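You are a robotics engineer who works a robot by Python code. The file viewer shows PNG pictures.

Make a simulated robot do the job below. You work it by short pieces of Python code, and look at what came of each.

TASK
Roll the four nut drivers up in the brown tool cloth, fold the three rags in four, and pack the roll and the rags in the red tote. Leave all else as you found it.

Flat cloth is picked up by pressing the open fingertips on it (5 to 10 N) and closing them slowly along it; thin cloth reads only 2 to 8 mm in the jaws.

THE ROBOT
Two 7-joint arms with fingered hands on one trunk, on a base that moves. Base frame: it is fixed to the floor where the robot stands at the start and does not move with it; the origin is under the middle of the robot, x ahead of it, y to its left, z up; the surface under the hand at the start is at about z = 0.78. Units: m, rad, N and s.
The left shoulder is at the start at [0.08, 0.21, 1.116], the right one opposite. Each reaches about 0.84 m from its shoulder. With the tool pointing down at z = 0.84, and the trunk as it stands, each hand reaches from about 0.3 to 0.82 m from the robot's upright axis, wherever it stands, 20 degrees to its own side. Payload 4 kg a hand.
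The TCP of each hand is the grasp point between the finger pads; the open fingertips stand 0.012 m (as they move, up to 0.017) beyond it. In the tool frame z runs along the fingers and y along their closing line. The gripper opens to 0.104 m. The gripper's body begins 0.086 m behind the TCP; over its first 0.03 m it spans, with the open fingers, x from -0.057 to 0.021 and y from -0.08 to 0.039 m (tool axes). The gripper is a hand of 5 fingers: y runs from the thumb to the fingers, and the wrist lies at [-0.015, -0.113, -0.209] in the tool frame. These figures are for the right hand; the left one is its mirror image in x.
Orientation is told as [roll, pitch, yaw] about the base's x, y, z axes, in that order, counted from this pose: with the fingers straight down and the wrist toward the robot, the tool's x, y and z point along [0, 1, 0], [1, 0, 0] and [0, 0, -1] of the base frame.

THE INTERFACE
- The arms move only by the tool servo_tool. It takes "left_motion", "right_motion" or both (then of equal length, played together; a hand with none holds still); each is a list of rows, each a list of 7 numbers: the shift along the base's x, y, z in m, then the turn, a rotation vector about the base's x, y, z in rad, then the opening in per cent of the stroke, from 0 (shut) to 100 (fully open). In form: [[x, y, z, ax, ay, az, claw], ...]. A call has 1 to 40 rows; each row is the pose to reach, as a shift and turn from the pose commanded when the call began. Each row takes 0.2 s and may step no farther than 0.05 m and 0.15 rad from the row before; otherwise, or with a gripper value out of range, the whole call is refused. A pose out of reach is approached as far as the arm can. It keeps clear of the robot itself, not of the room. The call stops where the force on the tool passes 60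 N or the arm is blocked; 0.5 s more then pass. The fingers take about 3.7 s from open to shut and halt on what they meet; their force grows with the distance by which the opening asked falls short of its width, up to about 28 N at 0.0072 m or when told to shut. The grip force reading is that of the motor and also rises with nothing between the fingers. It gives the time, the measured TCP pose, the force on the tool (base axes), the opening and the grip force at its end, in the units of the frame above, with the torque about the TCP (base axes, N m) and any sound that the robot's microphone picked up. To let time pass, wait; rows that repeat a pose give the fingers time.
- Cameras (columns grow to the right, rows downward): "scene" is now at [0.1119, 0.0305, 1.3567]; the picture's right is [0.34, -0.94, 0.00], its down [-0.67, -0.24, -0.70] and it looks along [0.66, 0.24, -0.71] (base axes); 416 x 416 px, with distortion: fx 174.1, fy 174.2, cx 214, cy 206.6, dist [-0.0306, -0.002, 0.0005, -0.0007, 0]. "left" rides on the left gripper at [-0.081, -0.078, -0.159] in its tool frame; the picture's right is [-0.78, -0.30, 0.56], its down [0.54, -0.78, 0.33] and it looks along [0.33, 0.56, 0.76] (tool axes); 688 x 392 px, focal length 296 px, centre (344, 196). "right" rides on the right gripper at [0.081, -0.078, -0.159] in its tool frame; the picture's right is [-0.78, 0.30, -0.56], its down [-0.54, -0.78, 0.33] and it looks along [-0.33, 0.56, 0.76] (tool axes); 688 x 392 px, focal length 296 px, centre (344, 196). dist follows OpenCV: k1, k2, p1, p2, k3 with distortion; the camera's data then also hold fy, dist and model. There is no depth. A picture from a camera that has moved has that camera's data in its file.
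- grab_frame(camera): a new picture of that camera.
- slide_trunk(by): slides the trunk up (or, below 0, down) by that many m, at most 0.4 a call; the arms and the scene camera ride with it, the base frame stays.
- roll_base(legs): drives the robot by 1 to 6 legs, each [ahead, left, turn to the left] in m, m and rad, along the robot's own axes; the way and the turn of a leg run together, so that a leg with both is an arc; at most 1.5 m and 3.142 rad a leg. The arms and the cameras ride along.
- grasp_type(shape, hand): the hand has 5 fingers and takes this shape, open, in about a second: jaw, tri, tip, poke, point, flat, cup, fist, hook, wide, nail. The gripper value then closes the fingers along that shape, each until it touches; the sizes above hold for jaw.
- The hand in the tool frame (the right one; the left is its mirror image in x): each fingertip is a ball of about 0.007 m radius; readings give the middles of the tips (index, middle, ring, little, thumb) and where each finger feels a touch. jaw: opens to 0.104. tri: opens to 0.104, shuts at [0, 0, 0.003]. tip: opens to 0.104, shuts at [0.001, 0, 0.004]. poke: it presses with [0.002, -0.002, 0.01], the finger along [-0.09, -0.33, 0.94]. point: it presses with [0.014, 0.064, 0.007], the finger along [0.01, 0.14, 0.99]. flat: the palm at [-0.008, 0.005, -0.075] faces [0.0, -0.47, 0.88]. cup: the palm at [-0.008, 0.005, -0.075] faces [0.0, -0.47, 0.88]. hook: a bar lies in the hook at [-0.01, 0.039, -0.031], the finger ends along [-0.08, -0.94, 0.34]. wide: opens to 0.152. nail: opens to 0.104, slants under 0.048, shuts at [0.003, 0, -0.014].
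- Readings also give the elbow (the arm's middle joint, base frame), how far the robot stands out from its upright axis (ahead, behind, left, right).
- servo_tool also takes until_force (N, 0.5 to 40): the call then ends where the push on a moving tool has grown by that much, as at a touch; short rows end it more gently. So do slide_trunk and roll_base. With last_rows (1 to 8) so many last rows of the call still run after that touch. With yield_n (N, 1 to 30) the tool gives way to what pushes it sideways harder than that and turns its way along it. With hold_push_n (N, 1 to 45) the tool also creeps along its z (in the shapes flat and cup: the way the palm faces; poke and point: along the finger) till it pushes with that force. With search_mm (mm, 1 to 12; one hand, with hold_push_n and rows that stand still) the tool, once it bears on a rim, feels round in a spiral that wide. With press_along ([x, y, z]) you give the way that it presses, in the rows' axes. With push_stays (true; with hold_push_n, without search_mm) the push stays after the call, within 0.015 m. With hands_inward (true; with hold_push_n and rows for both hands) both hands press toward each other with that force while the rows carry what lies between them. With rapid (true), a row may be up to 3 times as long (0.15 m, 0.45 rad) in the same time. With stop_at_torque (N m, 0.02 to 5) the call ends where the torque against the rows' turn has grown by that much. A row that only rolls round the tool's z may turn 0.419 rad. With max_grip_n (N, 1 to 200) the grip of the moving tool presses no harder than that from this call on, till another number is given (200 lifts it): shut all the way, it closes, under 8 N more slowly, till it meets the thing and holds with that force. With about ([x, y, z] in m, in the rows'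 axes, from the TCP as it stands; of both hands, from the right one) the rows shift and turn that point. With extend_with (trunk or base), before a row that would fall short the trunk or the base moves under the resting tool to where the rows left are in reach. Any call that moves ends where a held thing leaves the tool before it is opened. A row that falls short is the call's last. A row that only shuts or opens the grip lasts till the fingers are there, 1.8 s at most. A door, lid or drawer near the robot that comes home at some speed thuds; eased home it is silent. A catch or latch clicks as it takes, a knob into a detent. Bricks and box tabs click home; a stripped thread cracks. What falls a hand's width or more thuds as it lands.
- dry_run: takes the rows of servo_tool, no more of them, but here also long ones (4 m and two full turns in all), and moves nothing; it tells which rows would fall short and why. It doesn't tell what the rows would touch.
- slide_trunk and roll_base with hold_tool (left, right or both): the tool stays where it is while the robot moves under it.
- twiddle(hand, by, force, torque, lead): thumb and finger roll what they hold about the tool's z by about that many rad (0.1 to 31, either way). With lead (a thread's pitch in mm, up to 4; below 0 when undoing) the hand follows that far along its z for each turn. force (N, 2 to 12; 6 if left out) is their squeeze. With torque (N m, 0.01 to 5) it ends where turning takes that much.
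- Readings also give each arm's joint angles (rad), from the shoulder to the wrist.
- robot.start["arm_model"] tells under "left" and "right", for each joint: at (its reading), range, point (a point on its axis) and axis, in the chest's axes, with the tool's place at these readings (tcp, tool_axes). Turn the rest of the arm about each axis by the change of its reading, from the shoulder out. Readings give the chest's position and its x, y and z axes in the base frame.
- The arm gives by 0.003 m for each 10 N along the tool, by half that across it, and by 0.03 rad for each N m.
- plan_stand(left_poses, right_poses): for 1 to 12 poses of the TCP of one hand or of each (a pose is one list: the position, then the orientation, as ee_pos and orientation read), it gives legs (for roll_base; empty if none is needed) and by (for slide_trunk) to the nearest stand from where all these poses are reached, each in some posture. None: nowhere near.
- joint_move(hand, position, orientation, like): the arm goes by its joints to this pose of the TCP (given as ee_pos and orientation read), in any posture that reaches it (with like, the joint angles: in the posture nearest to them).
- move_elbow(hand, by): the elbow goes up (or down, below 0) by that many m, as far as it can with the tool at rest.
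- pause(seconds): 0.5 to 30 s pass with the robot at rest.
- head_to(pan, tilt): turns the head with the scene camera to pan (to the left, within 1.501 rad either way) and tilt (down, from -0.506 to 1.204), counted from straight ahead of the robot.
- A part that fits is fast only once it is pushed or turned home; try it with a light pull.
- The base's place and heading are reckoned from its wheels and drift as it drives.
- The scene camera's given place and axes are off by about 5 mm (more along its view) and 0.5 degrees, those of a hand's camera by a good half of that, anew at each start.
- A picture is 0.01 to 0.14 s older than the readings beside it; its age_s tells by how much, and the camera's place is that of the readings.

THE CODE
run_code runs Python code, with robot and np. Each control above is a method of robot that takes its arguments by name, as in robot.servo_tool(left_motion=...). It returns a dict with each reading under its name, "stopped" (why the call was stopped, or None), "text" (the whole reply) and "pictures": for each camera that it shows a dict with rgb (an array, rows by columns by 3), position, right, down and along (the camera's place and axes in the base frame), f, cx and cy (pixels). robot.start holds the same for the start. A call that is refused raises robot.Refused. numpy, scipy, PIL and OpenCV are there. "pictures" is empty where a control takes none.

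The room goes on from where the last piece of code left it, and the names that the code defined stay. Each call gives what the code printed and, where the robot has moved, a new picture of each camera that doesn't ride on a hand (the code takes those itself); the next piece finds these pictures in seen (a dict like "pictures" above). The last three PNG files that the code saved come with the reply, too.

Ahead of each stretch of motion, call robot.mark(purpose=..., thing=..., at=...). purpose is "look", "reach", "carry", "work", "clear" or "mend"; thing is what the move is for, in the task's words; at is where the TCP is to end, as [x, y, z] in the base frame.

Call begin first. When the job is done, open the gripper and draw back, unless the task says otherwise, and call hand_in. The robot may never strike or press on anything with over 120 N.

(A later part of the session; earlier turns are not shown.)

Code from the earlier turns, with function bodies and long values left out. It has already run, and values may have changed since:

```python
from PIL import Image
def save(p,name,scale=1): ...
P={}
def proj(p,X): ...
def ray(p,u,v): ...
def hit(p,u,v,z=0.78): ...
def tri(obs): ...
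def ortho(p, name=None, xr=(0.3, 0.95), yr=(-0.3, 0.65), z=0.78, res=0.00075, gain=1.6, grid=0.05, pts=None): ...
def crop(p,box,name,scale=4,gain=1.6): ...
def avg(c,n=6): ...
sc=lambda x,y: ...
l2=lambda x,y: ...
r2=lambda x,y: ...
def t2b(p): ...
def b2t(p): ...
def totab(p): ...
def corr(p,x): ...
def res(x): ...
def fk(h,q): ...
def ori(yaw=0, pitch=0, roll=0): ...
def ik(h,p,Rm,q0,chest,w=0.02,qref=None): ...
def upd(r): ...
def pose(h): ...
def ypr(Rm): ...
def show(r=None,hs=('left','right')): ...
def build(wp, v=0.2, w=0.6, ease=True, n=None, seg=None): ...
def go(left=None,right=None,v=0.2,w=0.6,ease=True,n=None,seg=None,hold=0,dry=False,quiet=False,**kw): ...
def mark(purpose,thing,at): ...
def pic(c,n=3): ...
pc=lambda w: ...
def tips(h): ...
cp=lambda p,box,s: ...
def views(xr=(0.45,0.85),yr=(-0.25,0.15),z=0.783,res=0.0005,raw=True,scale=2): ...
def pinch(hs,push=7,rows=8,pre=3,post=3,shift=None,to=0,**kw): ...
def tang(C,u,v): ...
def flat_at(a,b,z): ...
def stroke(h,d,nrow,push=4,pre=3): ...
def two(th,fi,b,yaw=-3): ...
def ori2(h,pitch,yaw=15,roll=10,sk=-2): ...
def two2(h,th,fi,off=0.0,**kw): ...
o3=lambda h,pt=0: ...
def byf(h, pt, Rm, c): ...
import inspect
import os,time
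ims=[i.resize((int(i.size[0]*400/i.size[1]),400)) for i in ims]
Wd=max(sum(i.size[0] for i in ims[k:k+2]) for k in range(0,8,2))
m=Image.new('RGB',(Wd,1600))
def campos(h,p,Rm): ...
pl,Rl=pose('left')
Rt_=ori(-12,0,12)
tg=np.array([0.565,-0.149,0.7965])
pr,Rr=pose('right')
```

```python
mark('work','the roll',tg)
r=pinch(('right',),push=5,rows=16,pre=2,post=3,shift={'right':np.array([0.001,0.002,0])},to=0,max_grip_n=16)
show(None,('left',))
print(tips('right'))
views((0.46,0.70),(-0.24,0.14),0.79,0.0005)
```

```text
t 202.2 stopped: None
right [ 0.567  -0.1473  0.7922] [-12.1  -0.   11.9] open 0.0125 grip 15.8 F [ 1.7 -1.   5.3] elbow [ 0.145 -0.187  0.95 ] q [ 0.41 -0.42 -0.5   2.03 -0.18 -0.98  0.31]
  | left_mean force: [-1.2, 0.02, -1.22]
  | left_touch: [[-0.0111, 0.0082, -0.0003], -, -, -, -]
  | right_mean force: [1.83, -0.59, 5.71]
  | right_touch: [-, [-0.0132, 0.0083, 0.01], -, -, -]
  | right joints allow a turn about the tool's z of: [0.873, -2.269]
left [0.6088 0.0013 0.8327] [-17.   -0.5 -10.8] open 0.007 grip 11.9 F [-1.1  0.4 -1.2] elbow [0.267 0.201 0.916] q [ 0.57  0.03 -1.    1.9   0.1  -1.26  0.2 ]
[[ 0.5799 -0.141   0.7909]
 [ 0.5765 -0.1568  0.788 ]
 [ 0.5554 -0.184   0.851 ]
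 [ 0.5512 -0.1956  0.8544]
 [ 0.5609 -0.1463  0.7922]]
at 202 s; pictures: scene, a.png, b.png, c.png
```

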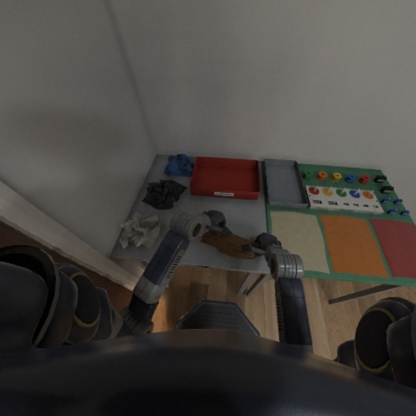

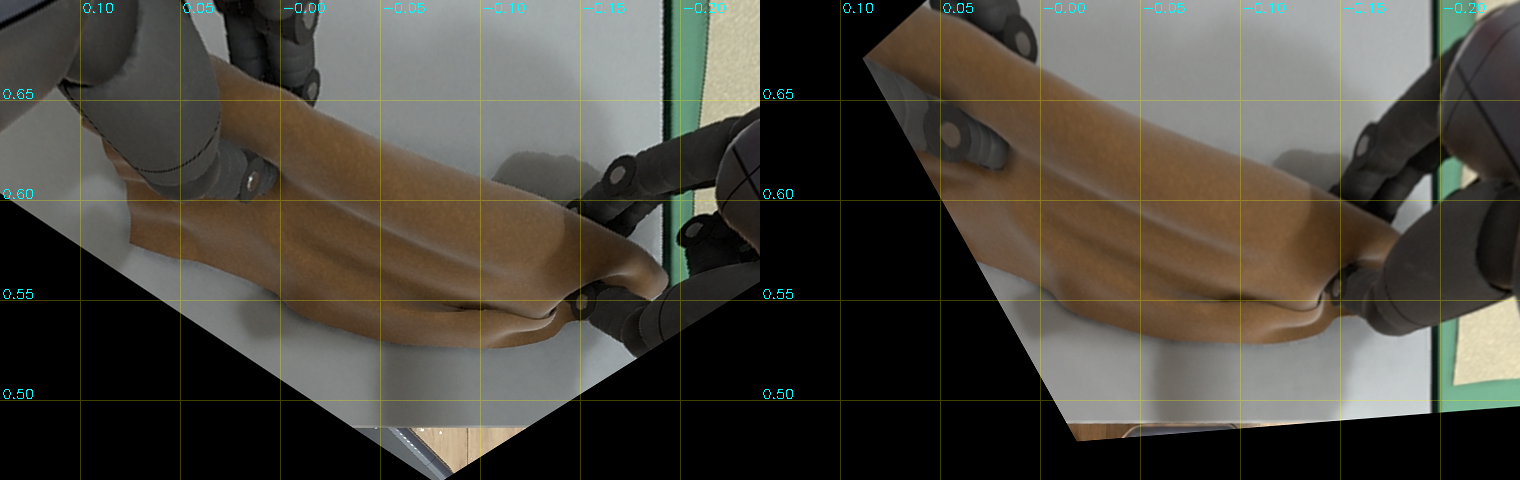

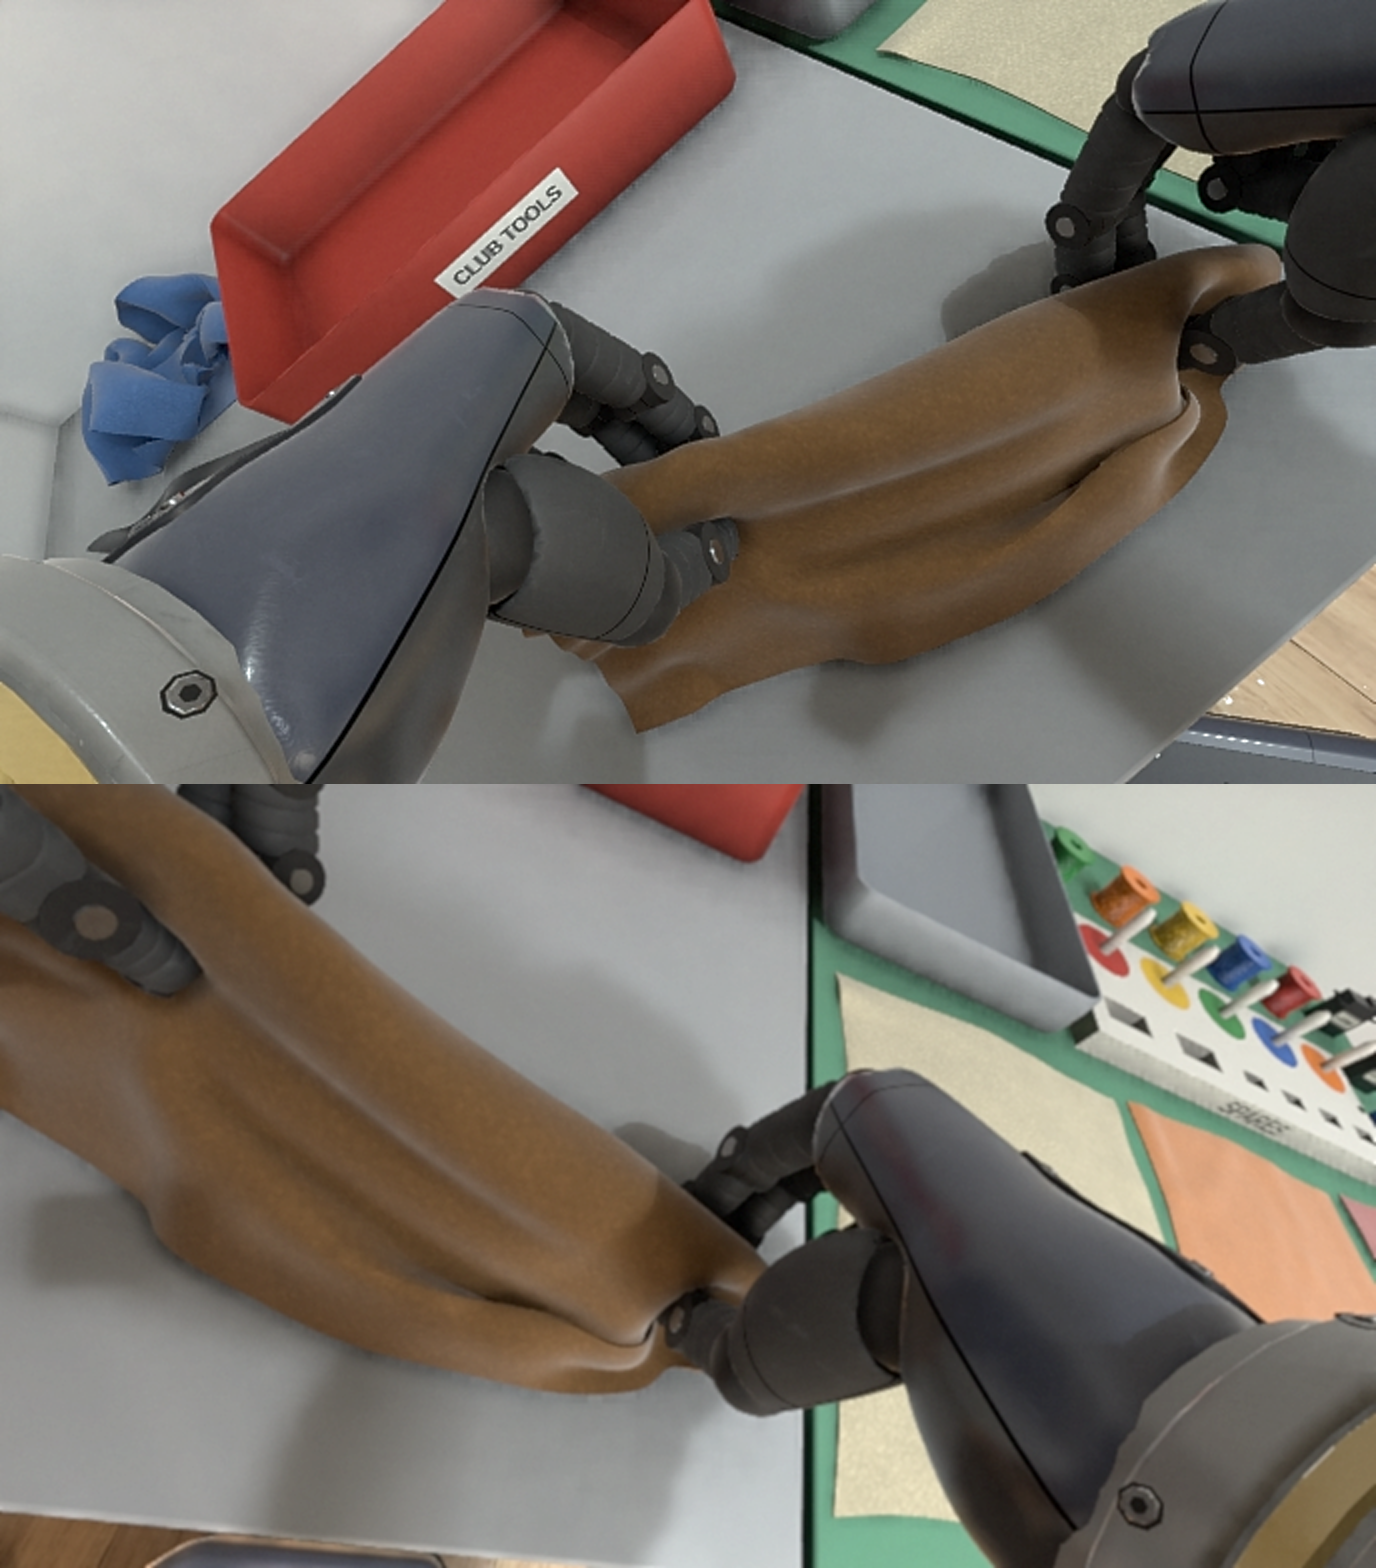

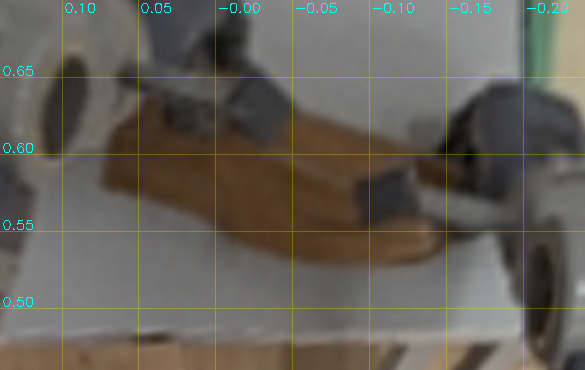

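```python
mark('carry','the roll',(0.89,-0.11,0.80))
pl,Rl=pose('left');pr,Rr=pose('right')
r=go(left=[(pl+[0,0,0.012],ori(-13,0,-10.8),None)],right=[(np.array([0.580,-0.155,0.842]),ori(-8,0,12),None)],n=8,hold=2)
print(tips('left'));print(tips('right'))
views((0.46,0.70),(-0.24,0.14),0.83,0.0005)
```

```text
t 204.3 stopped: None
left [0.6084 0.0016 0.845 ] [-13.1  -0.1 -10.9] open 0.007 grip 11.8 F [ 0.9  1.6 -0.9] elbow [0.268 0.202 0.916] q [ 0.55  0.04 -1.    1.94  0.04 -1.29  0.3 ]
right [ 0.5794 -0.154   0.8397] [-8.  -0.3 11.9] open 0.0078 grip 15.6 F [ 0.2 -1.6 -1.8] elbow [ 0.179 -0.201  0.934] q [ 0.4  -0.3  -0.49  2.14 -0.08 -1.21  0.24]
  | left_mean force: [0.48, 1.73, -0.83]
  | left_touch: [[-0.0099, 0.0091, -0.0045], -, -, -, -]
  | right_mean force: [0.61, -1.22, -1.83]
  | left joints allow a turn about the tool's z of: [3.84, -1.047]
  | right joints allow a turn about the tool's z of: [1.047, -4.363]
[[ 0.6166 -0.0097  0.8425]
 [ 0.6149  0.0095  0.8413]
 [ 0.6132  0.0389  0.9044]
 [ 0.6135  0.0518  0.9076]
 [ 0.5992  0.0032  0.843 ]]
[[ 0.5906 -0.1465  0.8382]
 [ 0.5886 -0.1636  0.8345]
 [ 0.5708 -0.1914  0.8985]
 [ 0.5675 -0.2033  0.9019]
 [ 0.5729 -0.1535  0.8379]]
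at 204 s; pictures: scene, a.png, b.png, c.png
```

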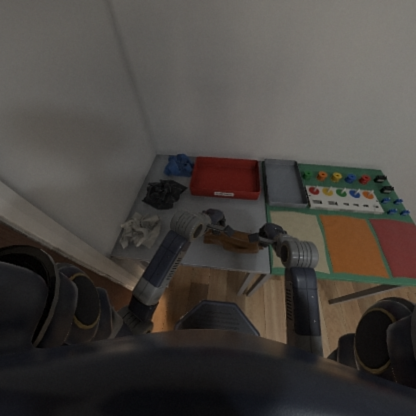

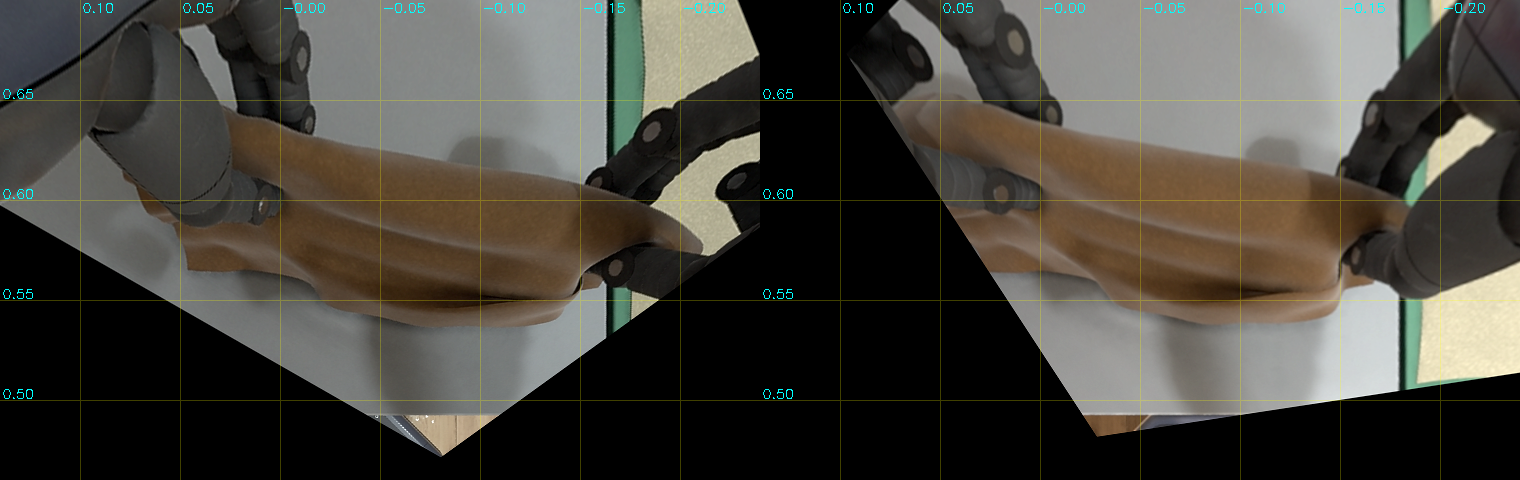

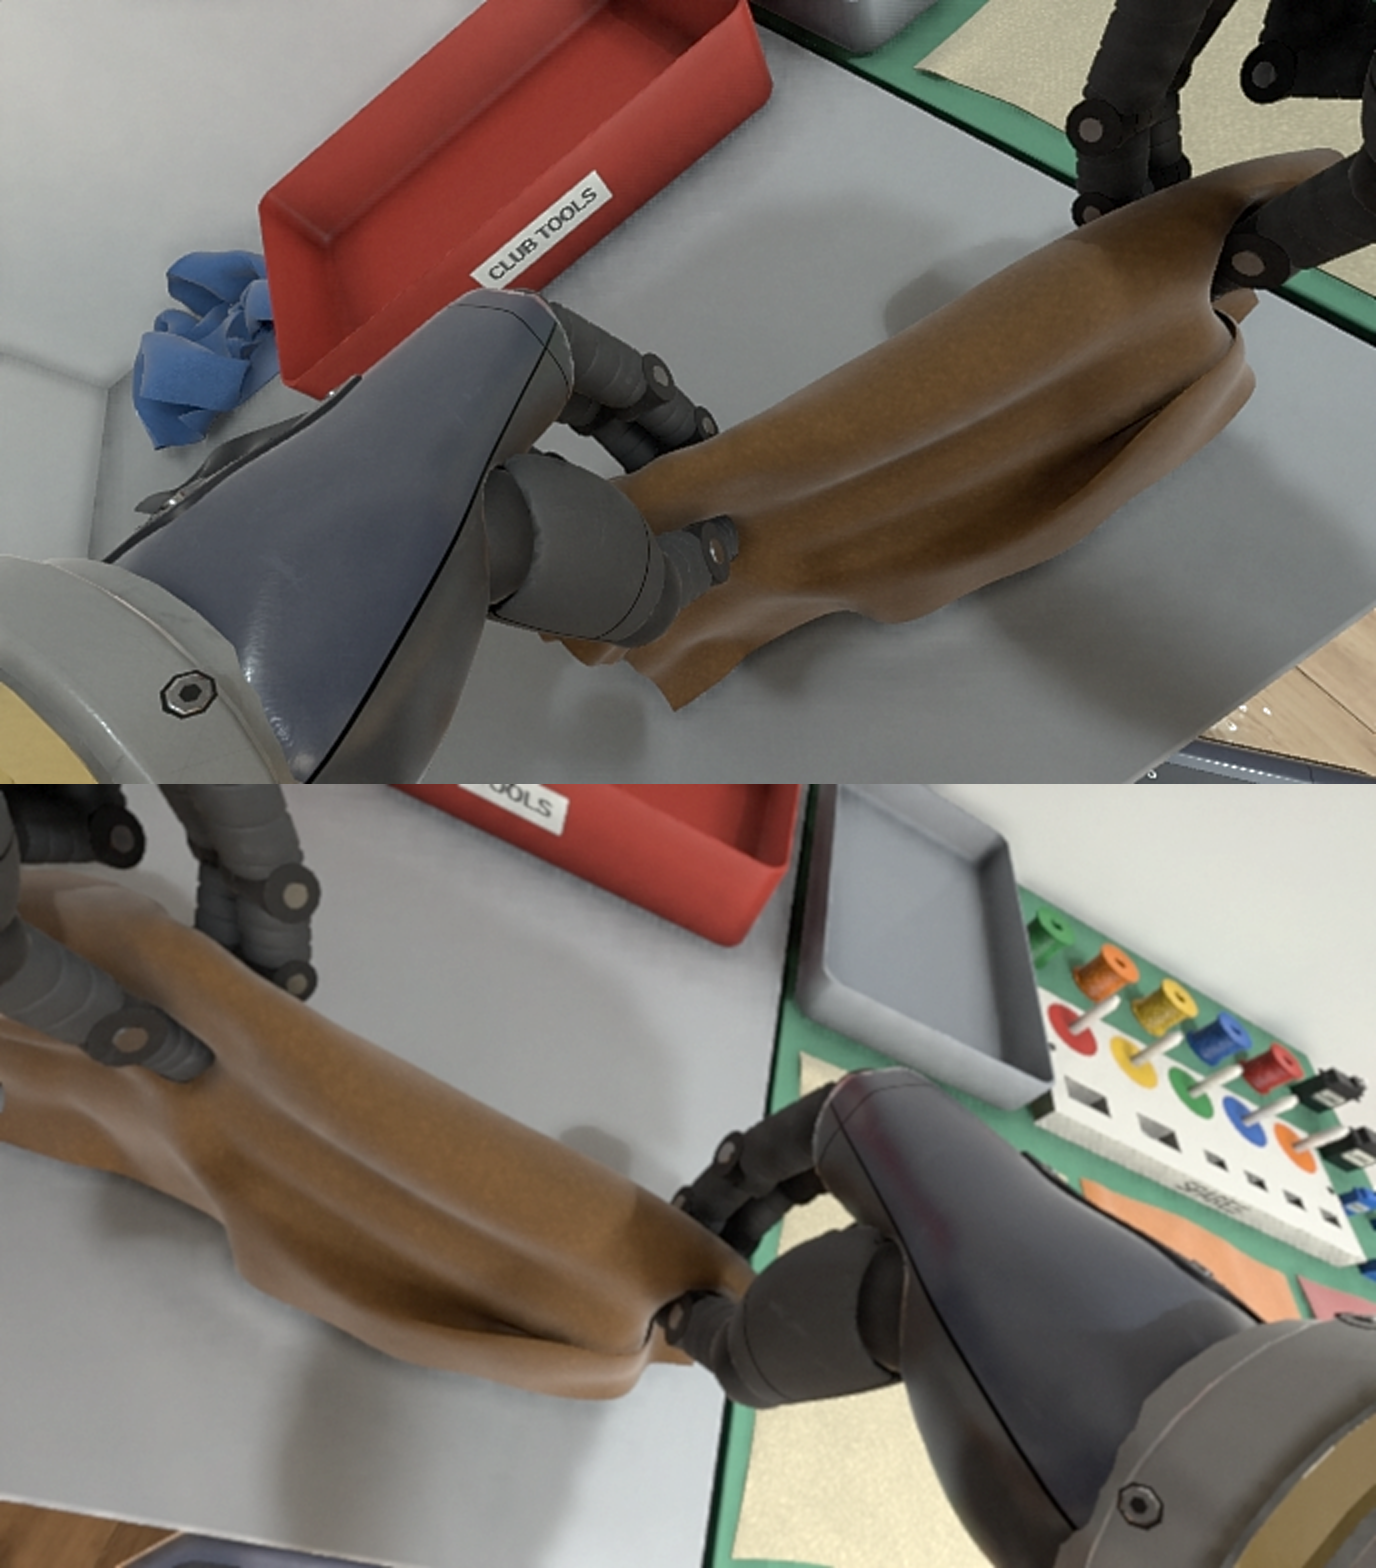

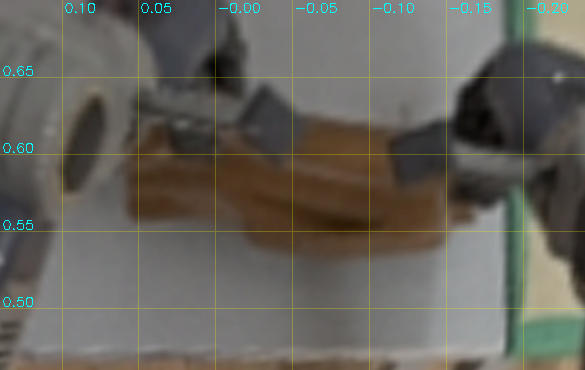

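```python
pl,Rl=pose('left');pr,Rr=pose('right');print(np.linalg.norm(pl-pr))
r=go(left=[(np.array([0.62,0.008,0.872]),ori(-10,2,-10.8),None),(np.array([0.70,0.025,0.895]),ori(-3,8,-10.8),None)],
     right=[(np.array([0.599,-0.1495,0.868]),ori(-5,2,12),None),(np.array([0.698,-0.134,0.892]),ori(2,8,12),None)],v=0.08,hold=1)
print(tips('left'));print(tips('right'))
views((0.52,0.80),(-0.24,0.14),0.88,0.0005)
```

```text
0.15828095273910883
t 207.0 stopped: None
left [0.7    0.0246 0.8947] [ -3.    8.2 -10.8] open 0.007 grip 11.7 F [-0.5  2.  -0.8] elbow [0.35  0.239 0.929] q [ 0.43  0.34 -0.93  1.85  0.04 -1.26  0.58]
right [ 0.698  -0.1335  0.8924] [ 2.   8.  12.2] open 0.0043 grip 13.3 F [ 0.3 -1.1 -1.4] elbow [ 0.309 -0.255  0.918] q [ 0.36  0.18 -0.53  1.91  0.14 -1.25  0.25]
  | left_touch: [[-0.0099, 0.0089, -0.0041], -, -, -, -]
  | left joints allow a turn about the tool's z of: [3.665, -1.222]
  | right joints allow a turn about the tool's z of: [1.396, -3.665]
[[0.7104 0.0149 0.8937]
 [0.7056 0.0335 0.8917]
 [0.6896 0.0625 0.953 ]
 [0.6873 0.0753 0.9558]
 [0.6911 0.0245 0.8914]]
[[ 0.7076 -0.1249  0.8911]
 [ 0.709  -0.1405  0.8898]
 [ 0.6877 -0.1725  0.9499]
 [ 0.6859 -0.1848  0.953 ]
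 [ 0.6919 -0.133   0.8889]]
at 207 s; pictures: scene, a.png, b.png, c.png
```

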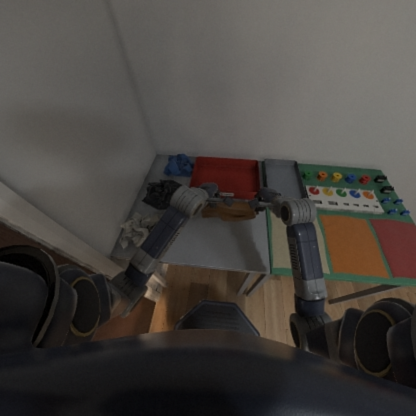

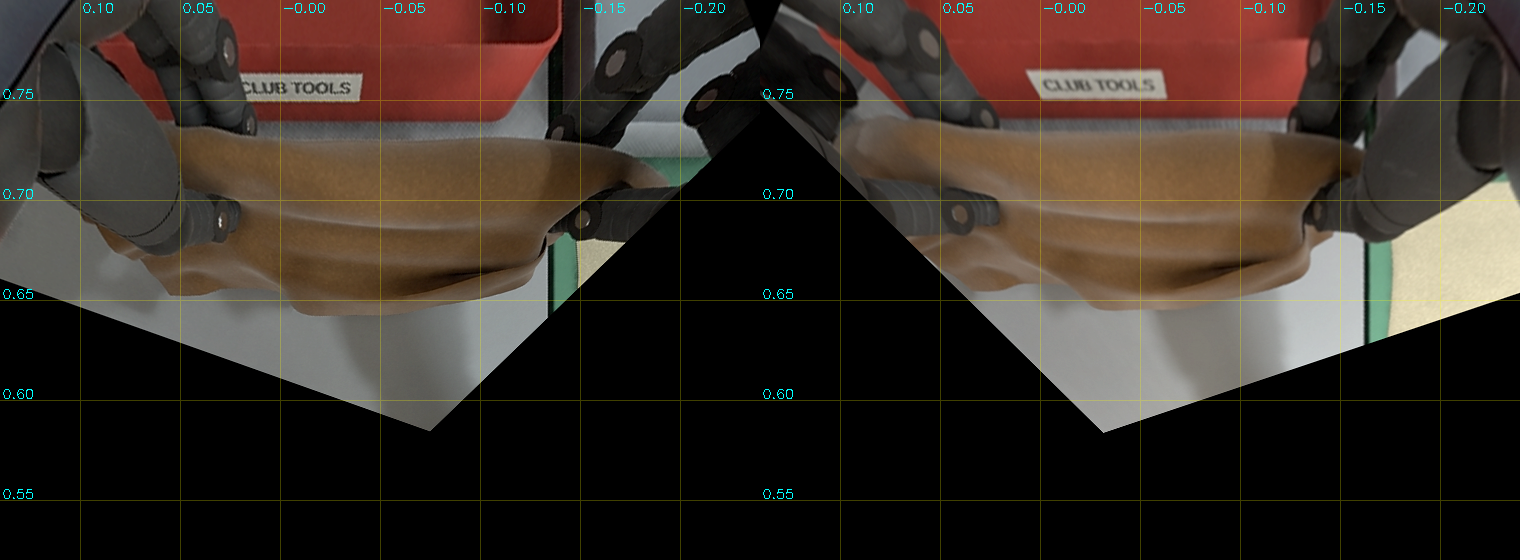

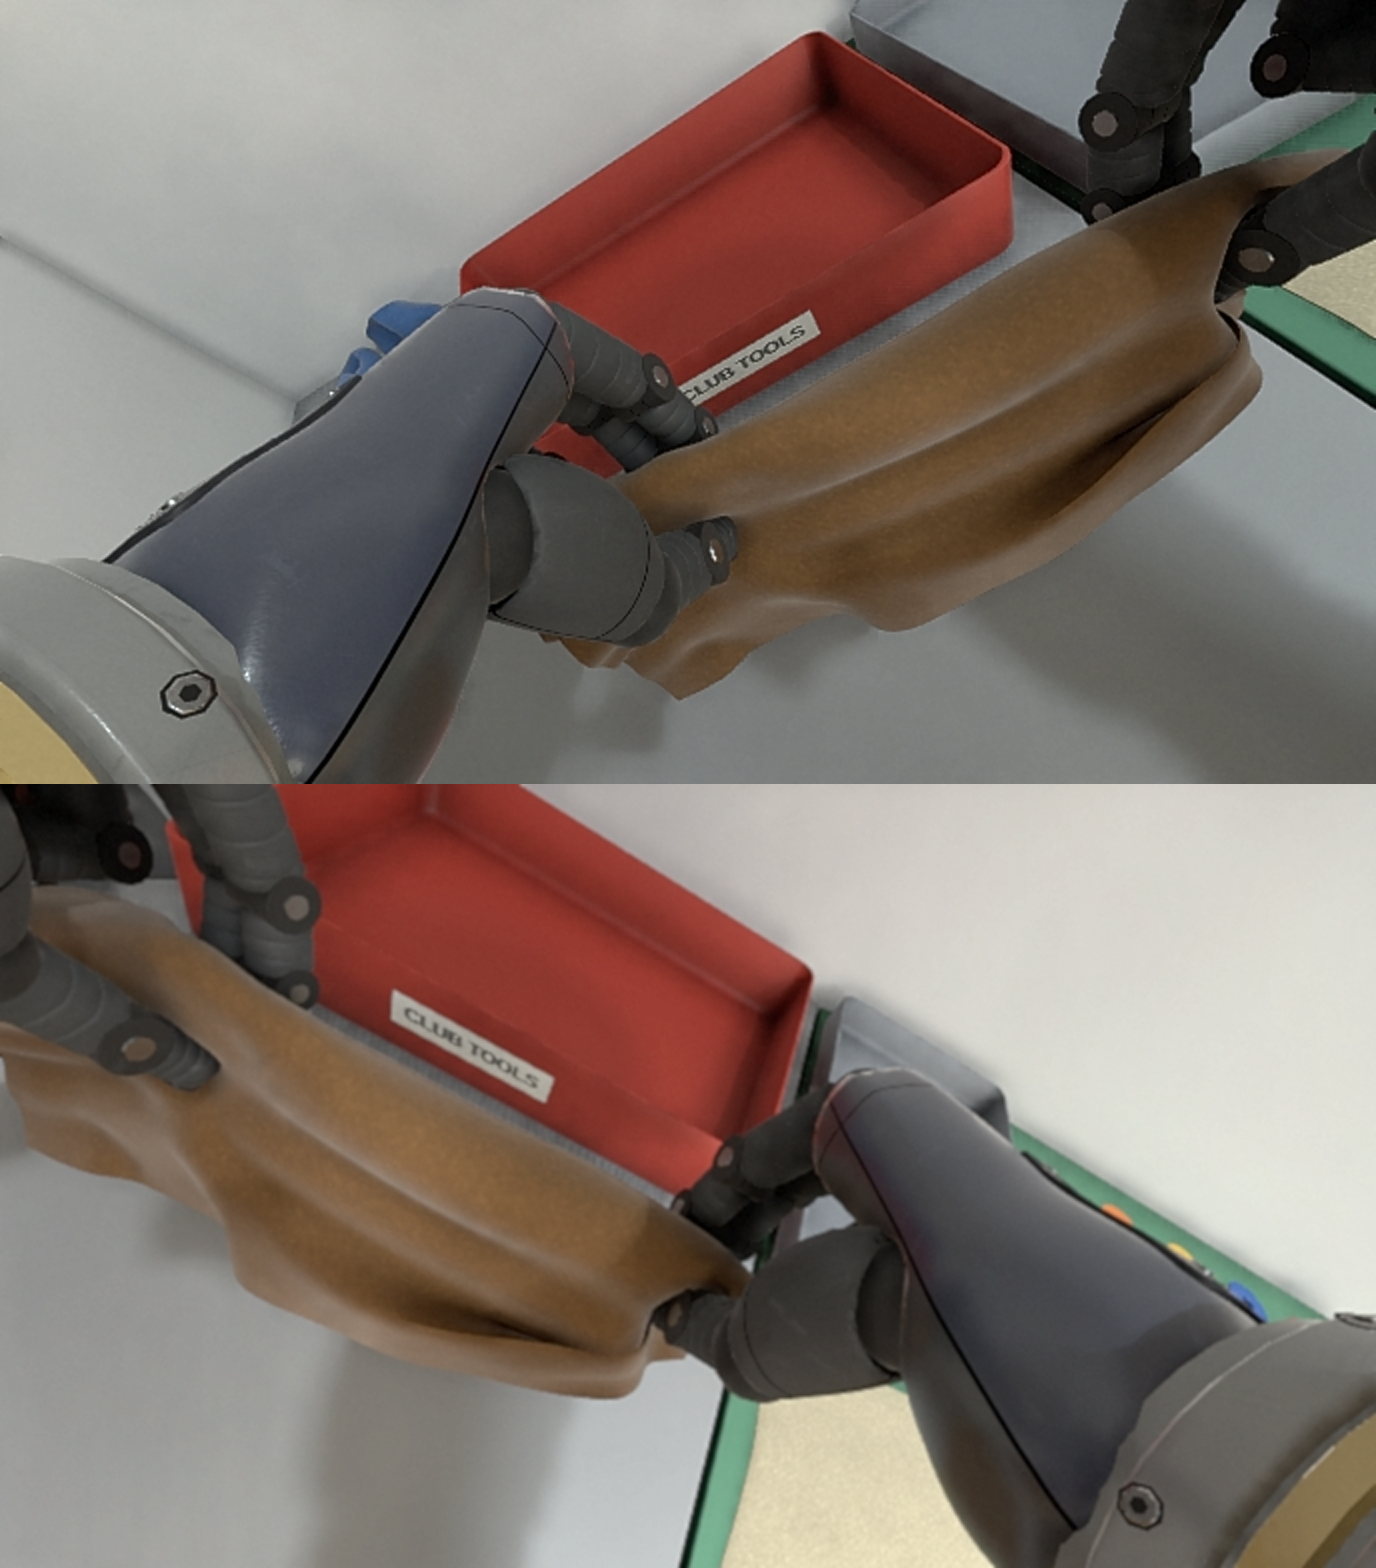

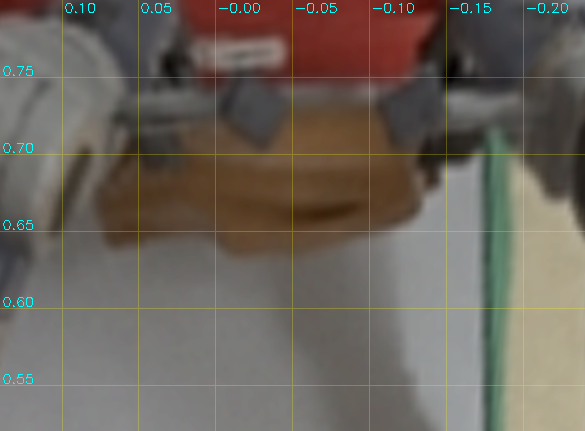

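```python
Lc,Rc,Sc=P['left'],P['right'],P['scene']
print('kink',tri([(Lc,445,314),(Rc,119,247)]))
print('right bulge',tri([(Lc,630,187),(Rc,319,300)]))
print('crease end',tri([(Lc,617,157),(Rc,322,281)]))
print('crease start',tri([(Lc,548,226),(Rc,236,267)]))
def epi(pa,u,v,pb,zs):
    return [(z,np.round(hit(pa,u,v,z)[:2],3).tolist(),np.round(proj(pb,hit(pa,u,v,z))[0],1).tolist()) for z in zs]
for t in epi(Lc,340.5,349,Sc,[0.80,0.82,0.84,0.86,0.88]): print(t)
for t in epi(Lc,340.5,349,Rc,[0.80,0.82,0.84,0.86,0.88]): print(t)
crop(Sc,(185,185,285,245),'c.png',12,2.0)
Image.fromarray(np.hstack([ortho(P[c],None,(0.58,0.76),(-0.2,0.14),z=0.85,res=0.0005) for c in('left','right')])).save('a.png')
ortho(Sc,'b.png',(0.58,0.76),(-0.2,0.14),z=0.85,res=0.0005);
```

```text
kink (array([ 0.6606, -0.0071,  0.8298]), [array([-1.2, -2.4]), array([-1.9,  2.2])])
right bulge (array([ 0.6728, -0.1394,  0.8582]), [array([-4. , -5.8]), array([-3.1,  5.1])])
crease end (array([ 0.677 , -0.1315,  0.8843]), [array([-0.7, -0.9]), array([-0.4,  0.8])])
crease start (array([ 0.6633, -0.0818,  0.8789]), [array([-1.2, -1.7]), array([-1. ,  1.6])])
(0.8, [0.679, 0.088], [200.3, 219.0])
(0.82, [0.672, 0.079], [201.8, 218.0])
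(0.84, [0.666, 0.071], [203.3, 217.0])
(0.86, [0.659, 0.062], [204.9, 215.9])
(0.88, [0.653, 0.054], [206.5, 214.8])
(0.8, [0.679, 0.088], [14.5, 186.9])
(0.82, [0.672, 0.079], [5.7, 182.6])
(0.84, [0.666, 0.071], [-4.9, 177.5])
(0.86, [0.659, 0.062], [-17.8, 171.2])
(0.88, [0.653, 0.054], [-34.0, 163.4])
at 207 s; pictures: c.png, a.png, b.png
```

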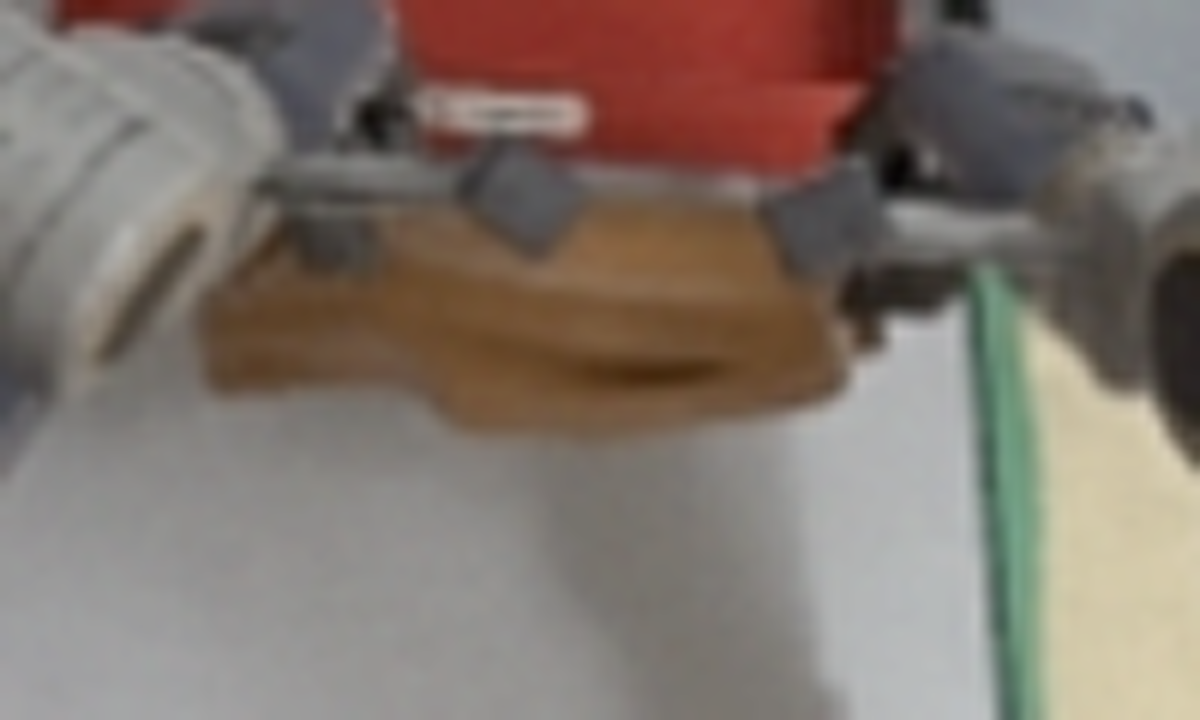

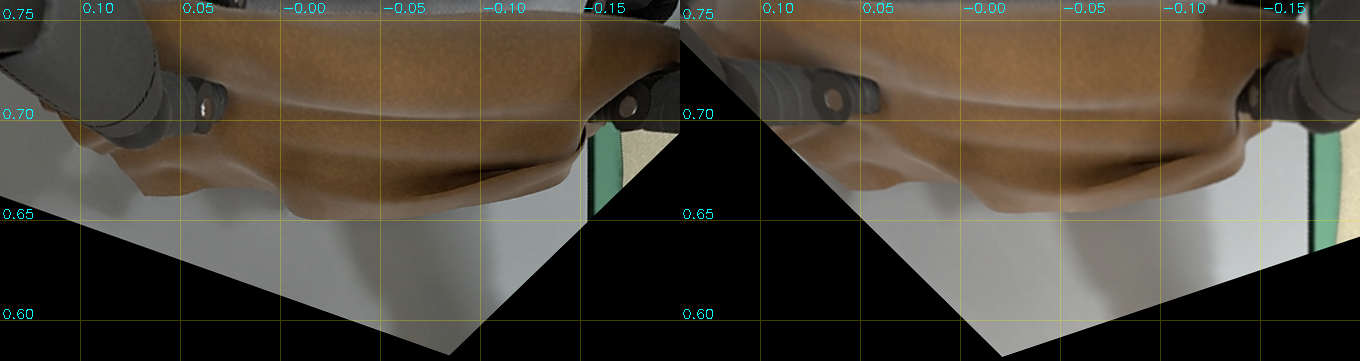

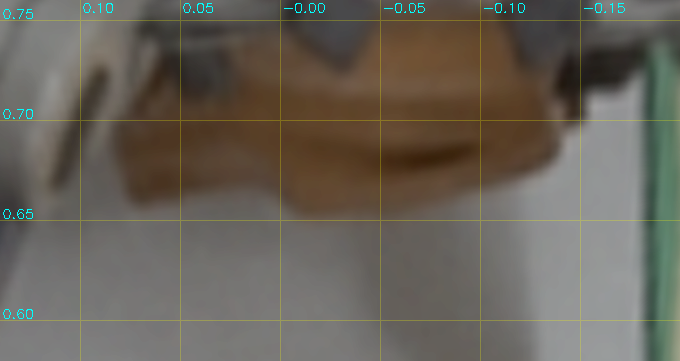

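```python
def LR(a,z,pt,bl=0.06,d=0.1585,cl=None,yl=-4,yr=4):
    return (np.array([a,bl,z]),ori(yl,pt,-10.8),cl),(np.array([a,bl-d,z]),ori(yr,pt,12),cl)
W_=[LR(0.78,0.92,11,0.04),LR(0.89,0.92,17,0.056),LR(0.955,0.89,21),LR(0.962,0.848,22)]
r=go(left=[w[0] for w in W_],right=[w[1] for w in W_],v=0.11,dry=True)
```

```text
16 rows; every row is in reach
left fingertips at the last pose, as now bent (base frame): [[0.939, 0.26, 0.85], [0.931, 0.276, 0.847], [0.895, 0.299, 0.901], [0.89, 0.311, 0.904], [0.919, 0.265, 0.843]]
right fingertips at the last pose, as now bent (base frame): [[0.968, 0.123, 0.85], [0.972, 0.108, 0.847], [0.946, 0.068, 0.902], [0.948, 0.055, 0.904], [0.956, 0.111, 0.844]]
at 207 s; pictures: scene
```

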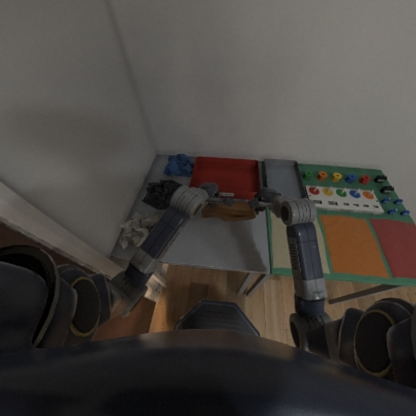

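```python
mark('carry','the roll',(0.89,-0.02,0.80))
r=go(left=[w[0] for w in W_],right=[w[1] for w in W_],v=0.10)
views((0.80,1.08),(-0.2,0.18),0.80,0.0005)
```

```text
t 211.0 stopped: None
left [0.9626 0.0606 0.8473] [ -3.8  21.9 -10.8] open 0.007 grip 11.9 F [-1.2  0.7  0.9] elbow [0.5   0.229 1.019] q [ 0.12  0.91 -0.75  0.66  0.4  -0.39  0.39]
right [ 0.9621 -0.0989  0.8476] [ 4.2 22.  12. ] open 0.0009 grip 14.4 F [ 1.3  0.1 -0.4] elbow [ 0.493 -0.252  1.007] q [ 0.05  0.86 -0.49  0.66  0.4  -0.41  0.19]
  | left_touch: [[-0.0101, 0.0091, -0.0039], -, -, -, -]
  | left joints allow a turn about the tool's z of: [0.0, -1.047]
  | right joints allow a turn about the tool's z of: [1.047, 0.0]
at 211 s; pictures: scene, a.png, b.png, c.png
```

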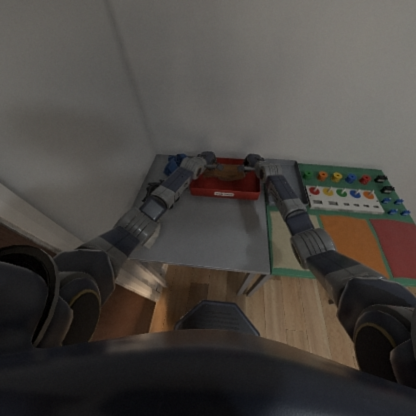

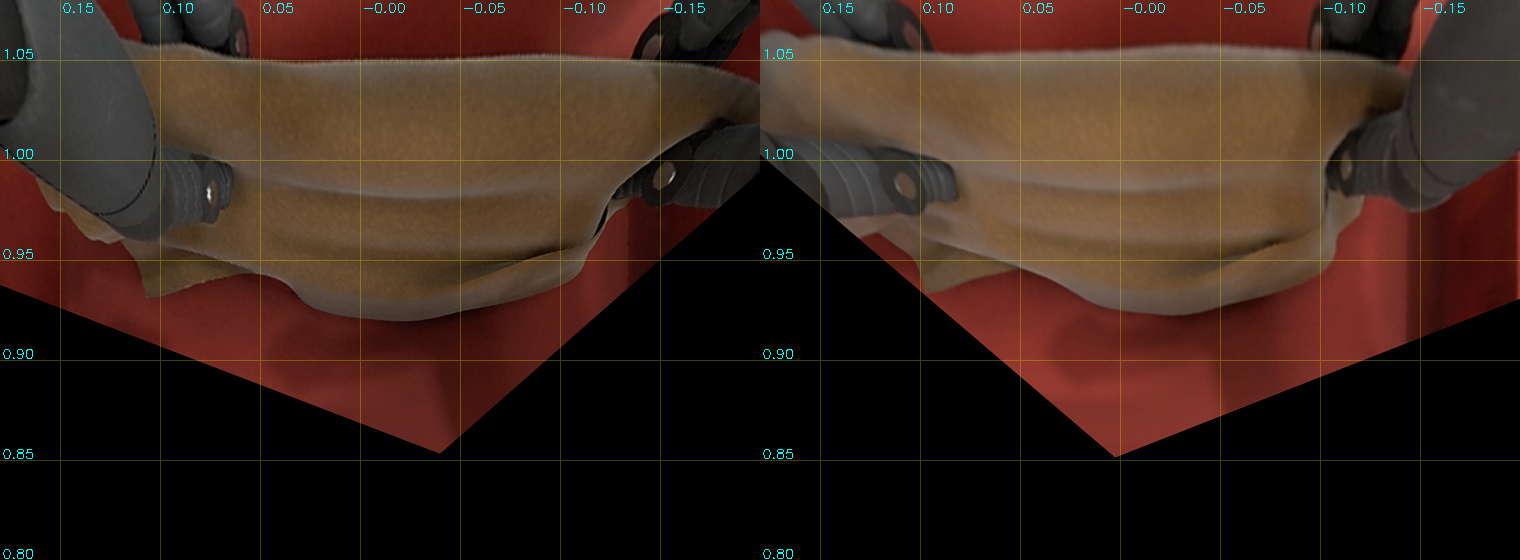

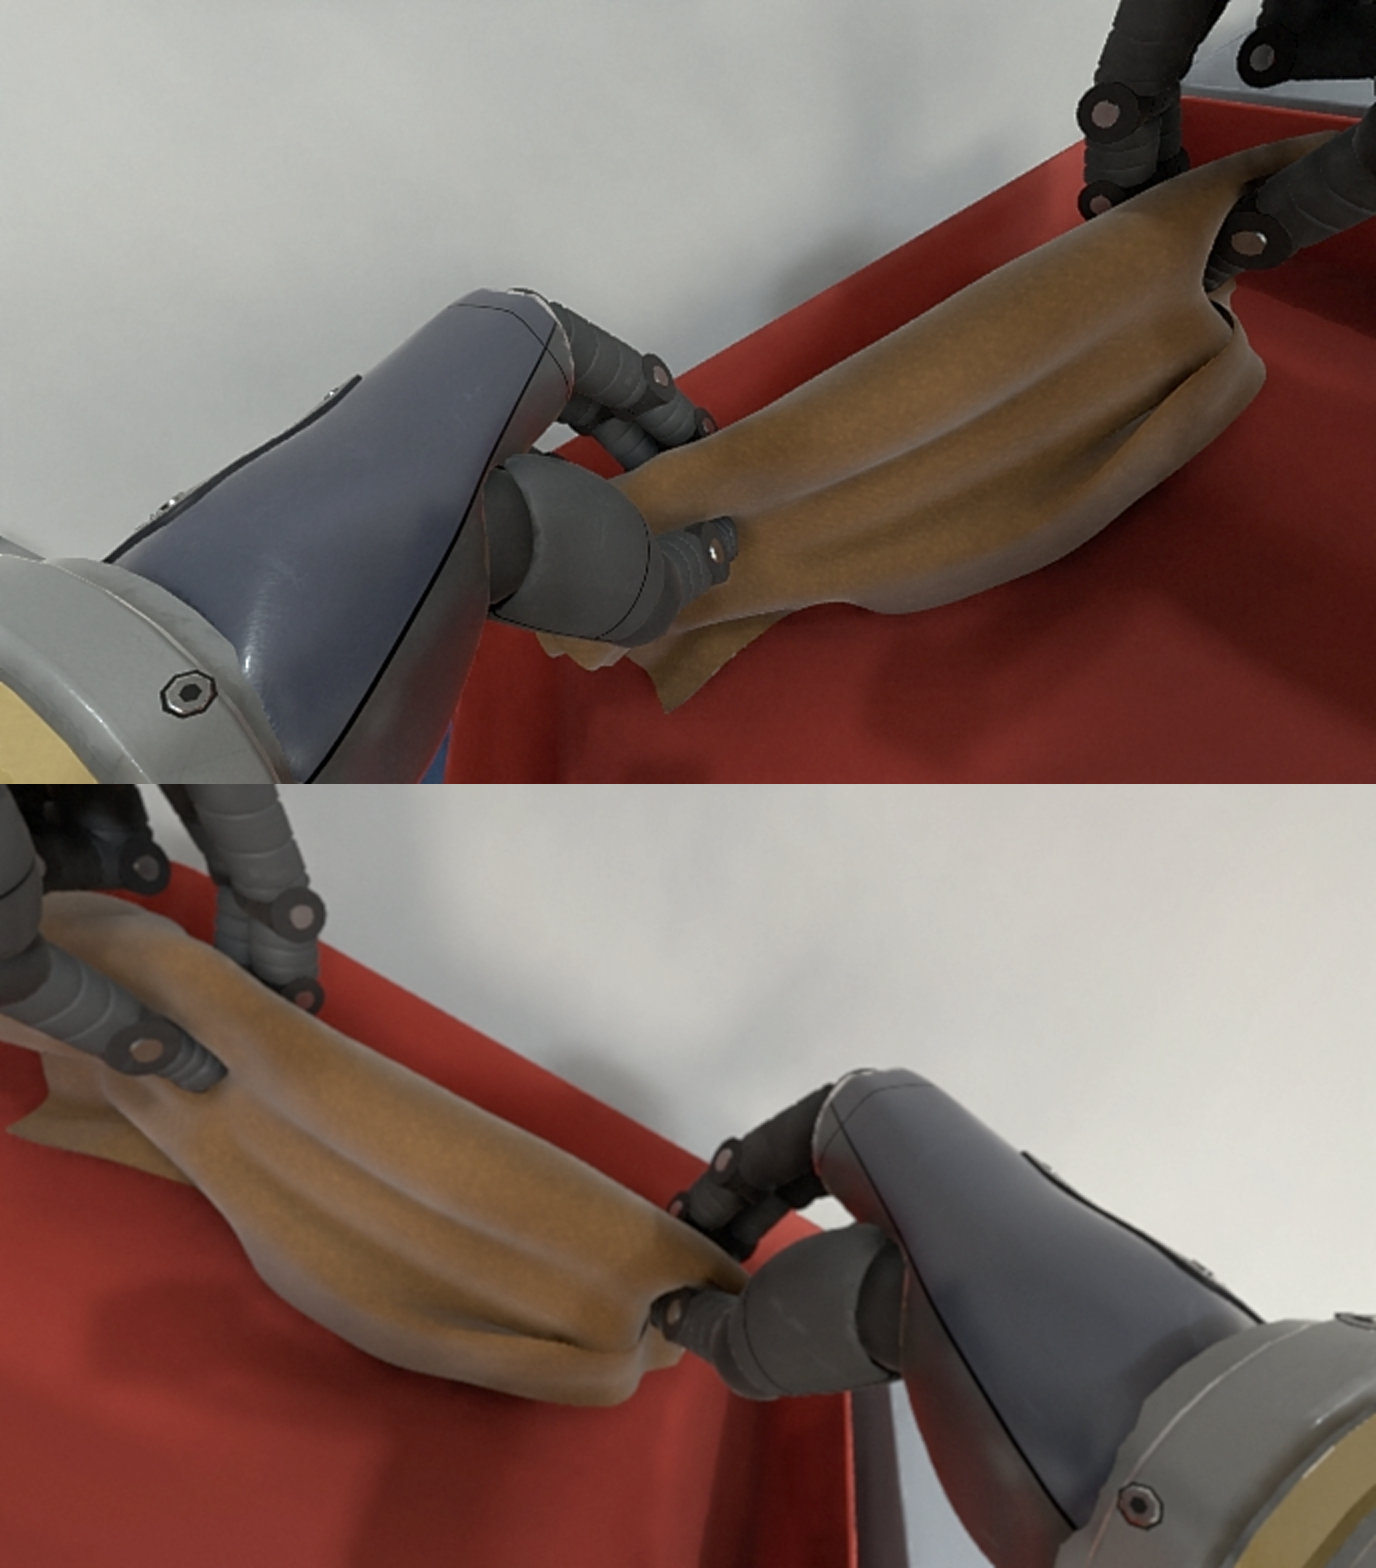

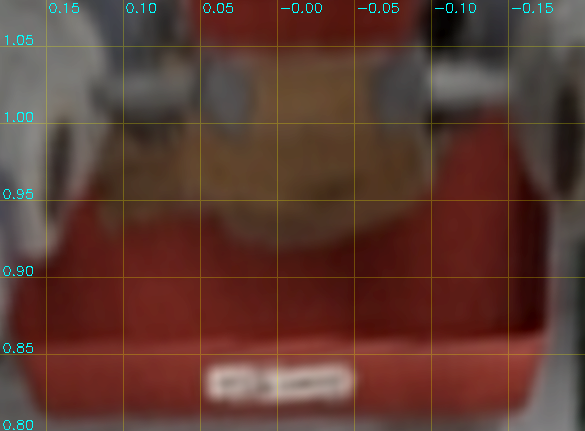

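```python
W_=[LR(0.956,0.834,22),LR(0.932,0.822,21),LR(0.896,0.816,15)]
r=go(left=[w[0] for w in W_],right=[w[1] for w in W_],v=0.05)
views((0.80,1.0),(-0.2,0.18),0.80,0.0005)
```

```text
t 213.3 stopped: None
left [0.8965 0.0605 0.8172] [ -3.9  15.3 -10.7] open 0.007 grip 12.6 F [ 1.4  1.1 -0.4] elbow [0.459 0.244 0.984] q [ 0.23  0.73 -0.79  0.94  0.32 -0.6   0.45]
right [ 0.8957 -0.0985  0.8158] [ 3.8 15.3 11.8] open 0.0 grip 16.8 F [ 1.8 -1.3 -0.9] elbow [ 0.449 -0.261  0.97 ] q [ 0.11  0.67 -0.52  0.94  0.27 -0.61  0.3 ]
  | left_touch: [[-0.01, 0.0095, -0.0032], -, -, -, -]
  | right_touch: [[0.0119, 0.0031, 0.005], -, -, -, -]
  | left joints allow a turn about the tool's z of: [0.349, -1.396]
  | right joints allow a turn about the tool's z of: [1.396, -1.047]
at 213 s; pictures: scene, a.png, b.png, c.png
```

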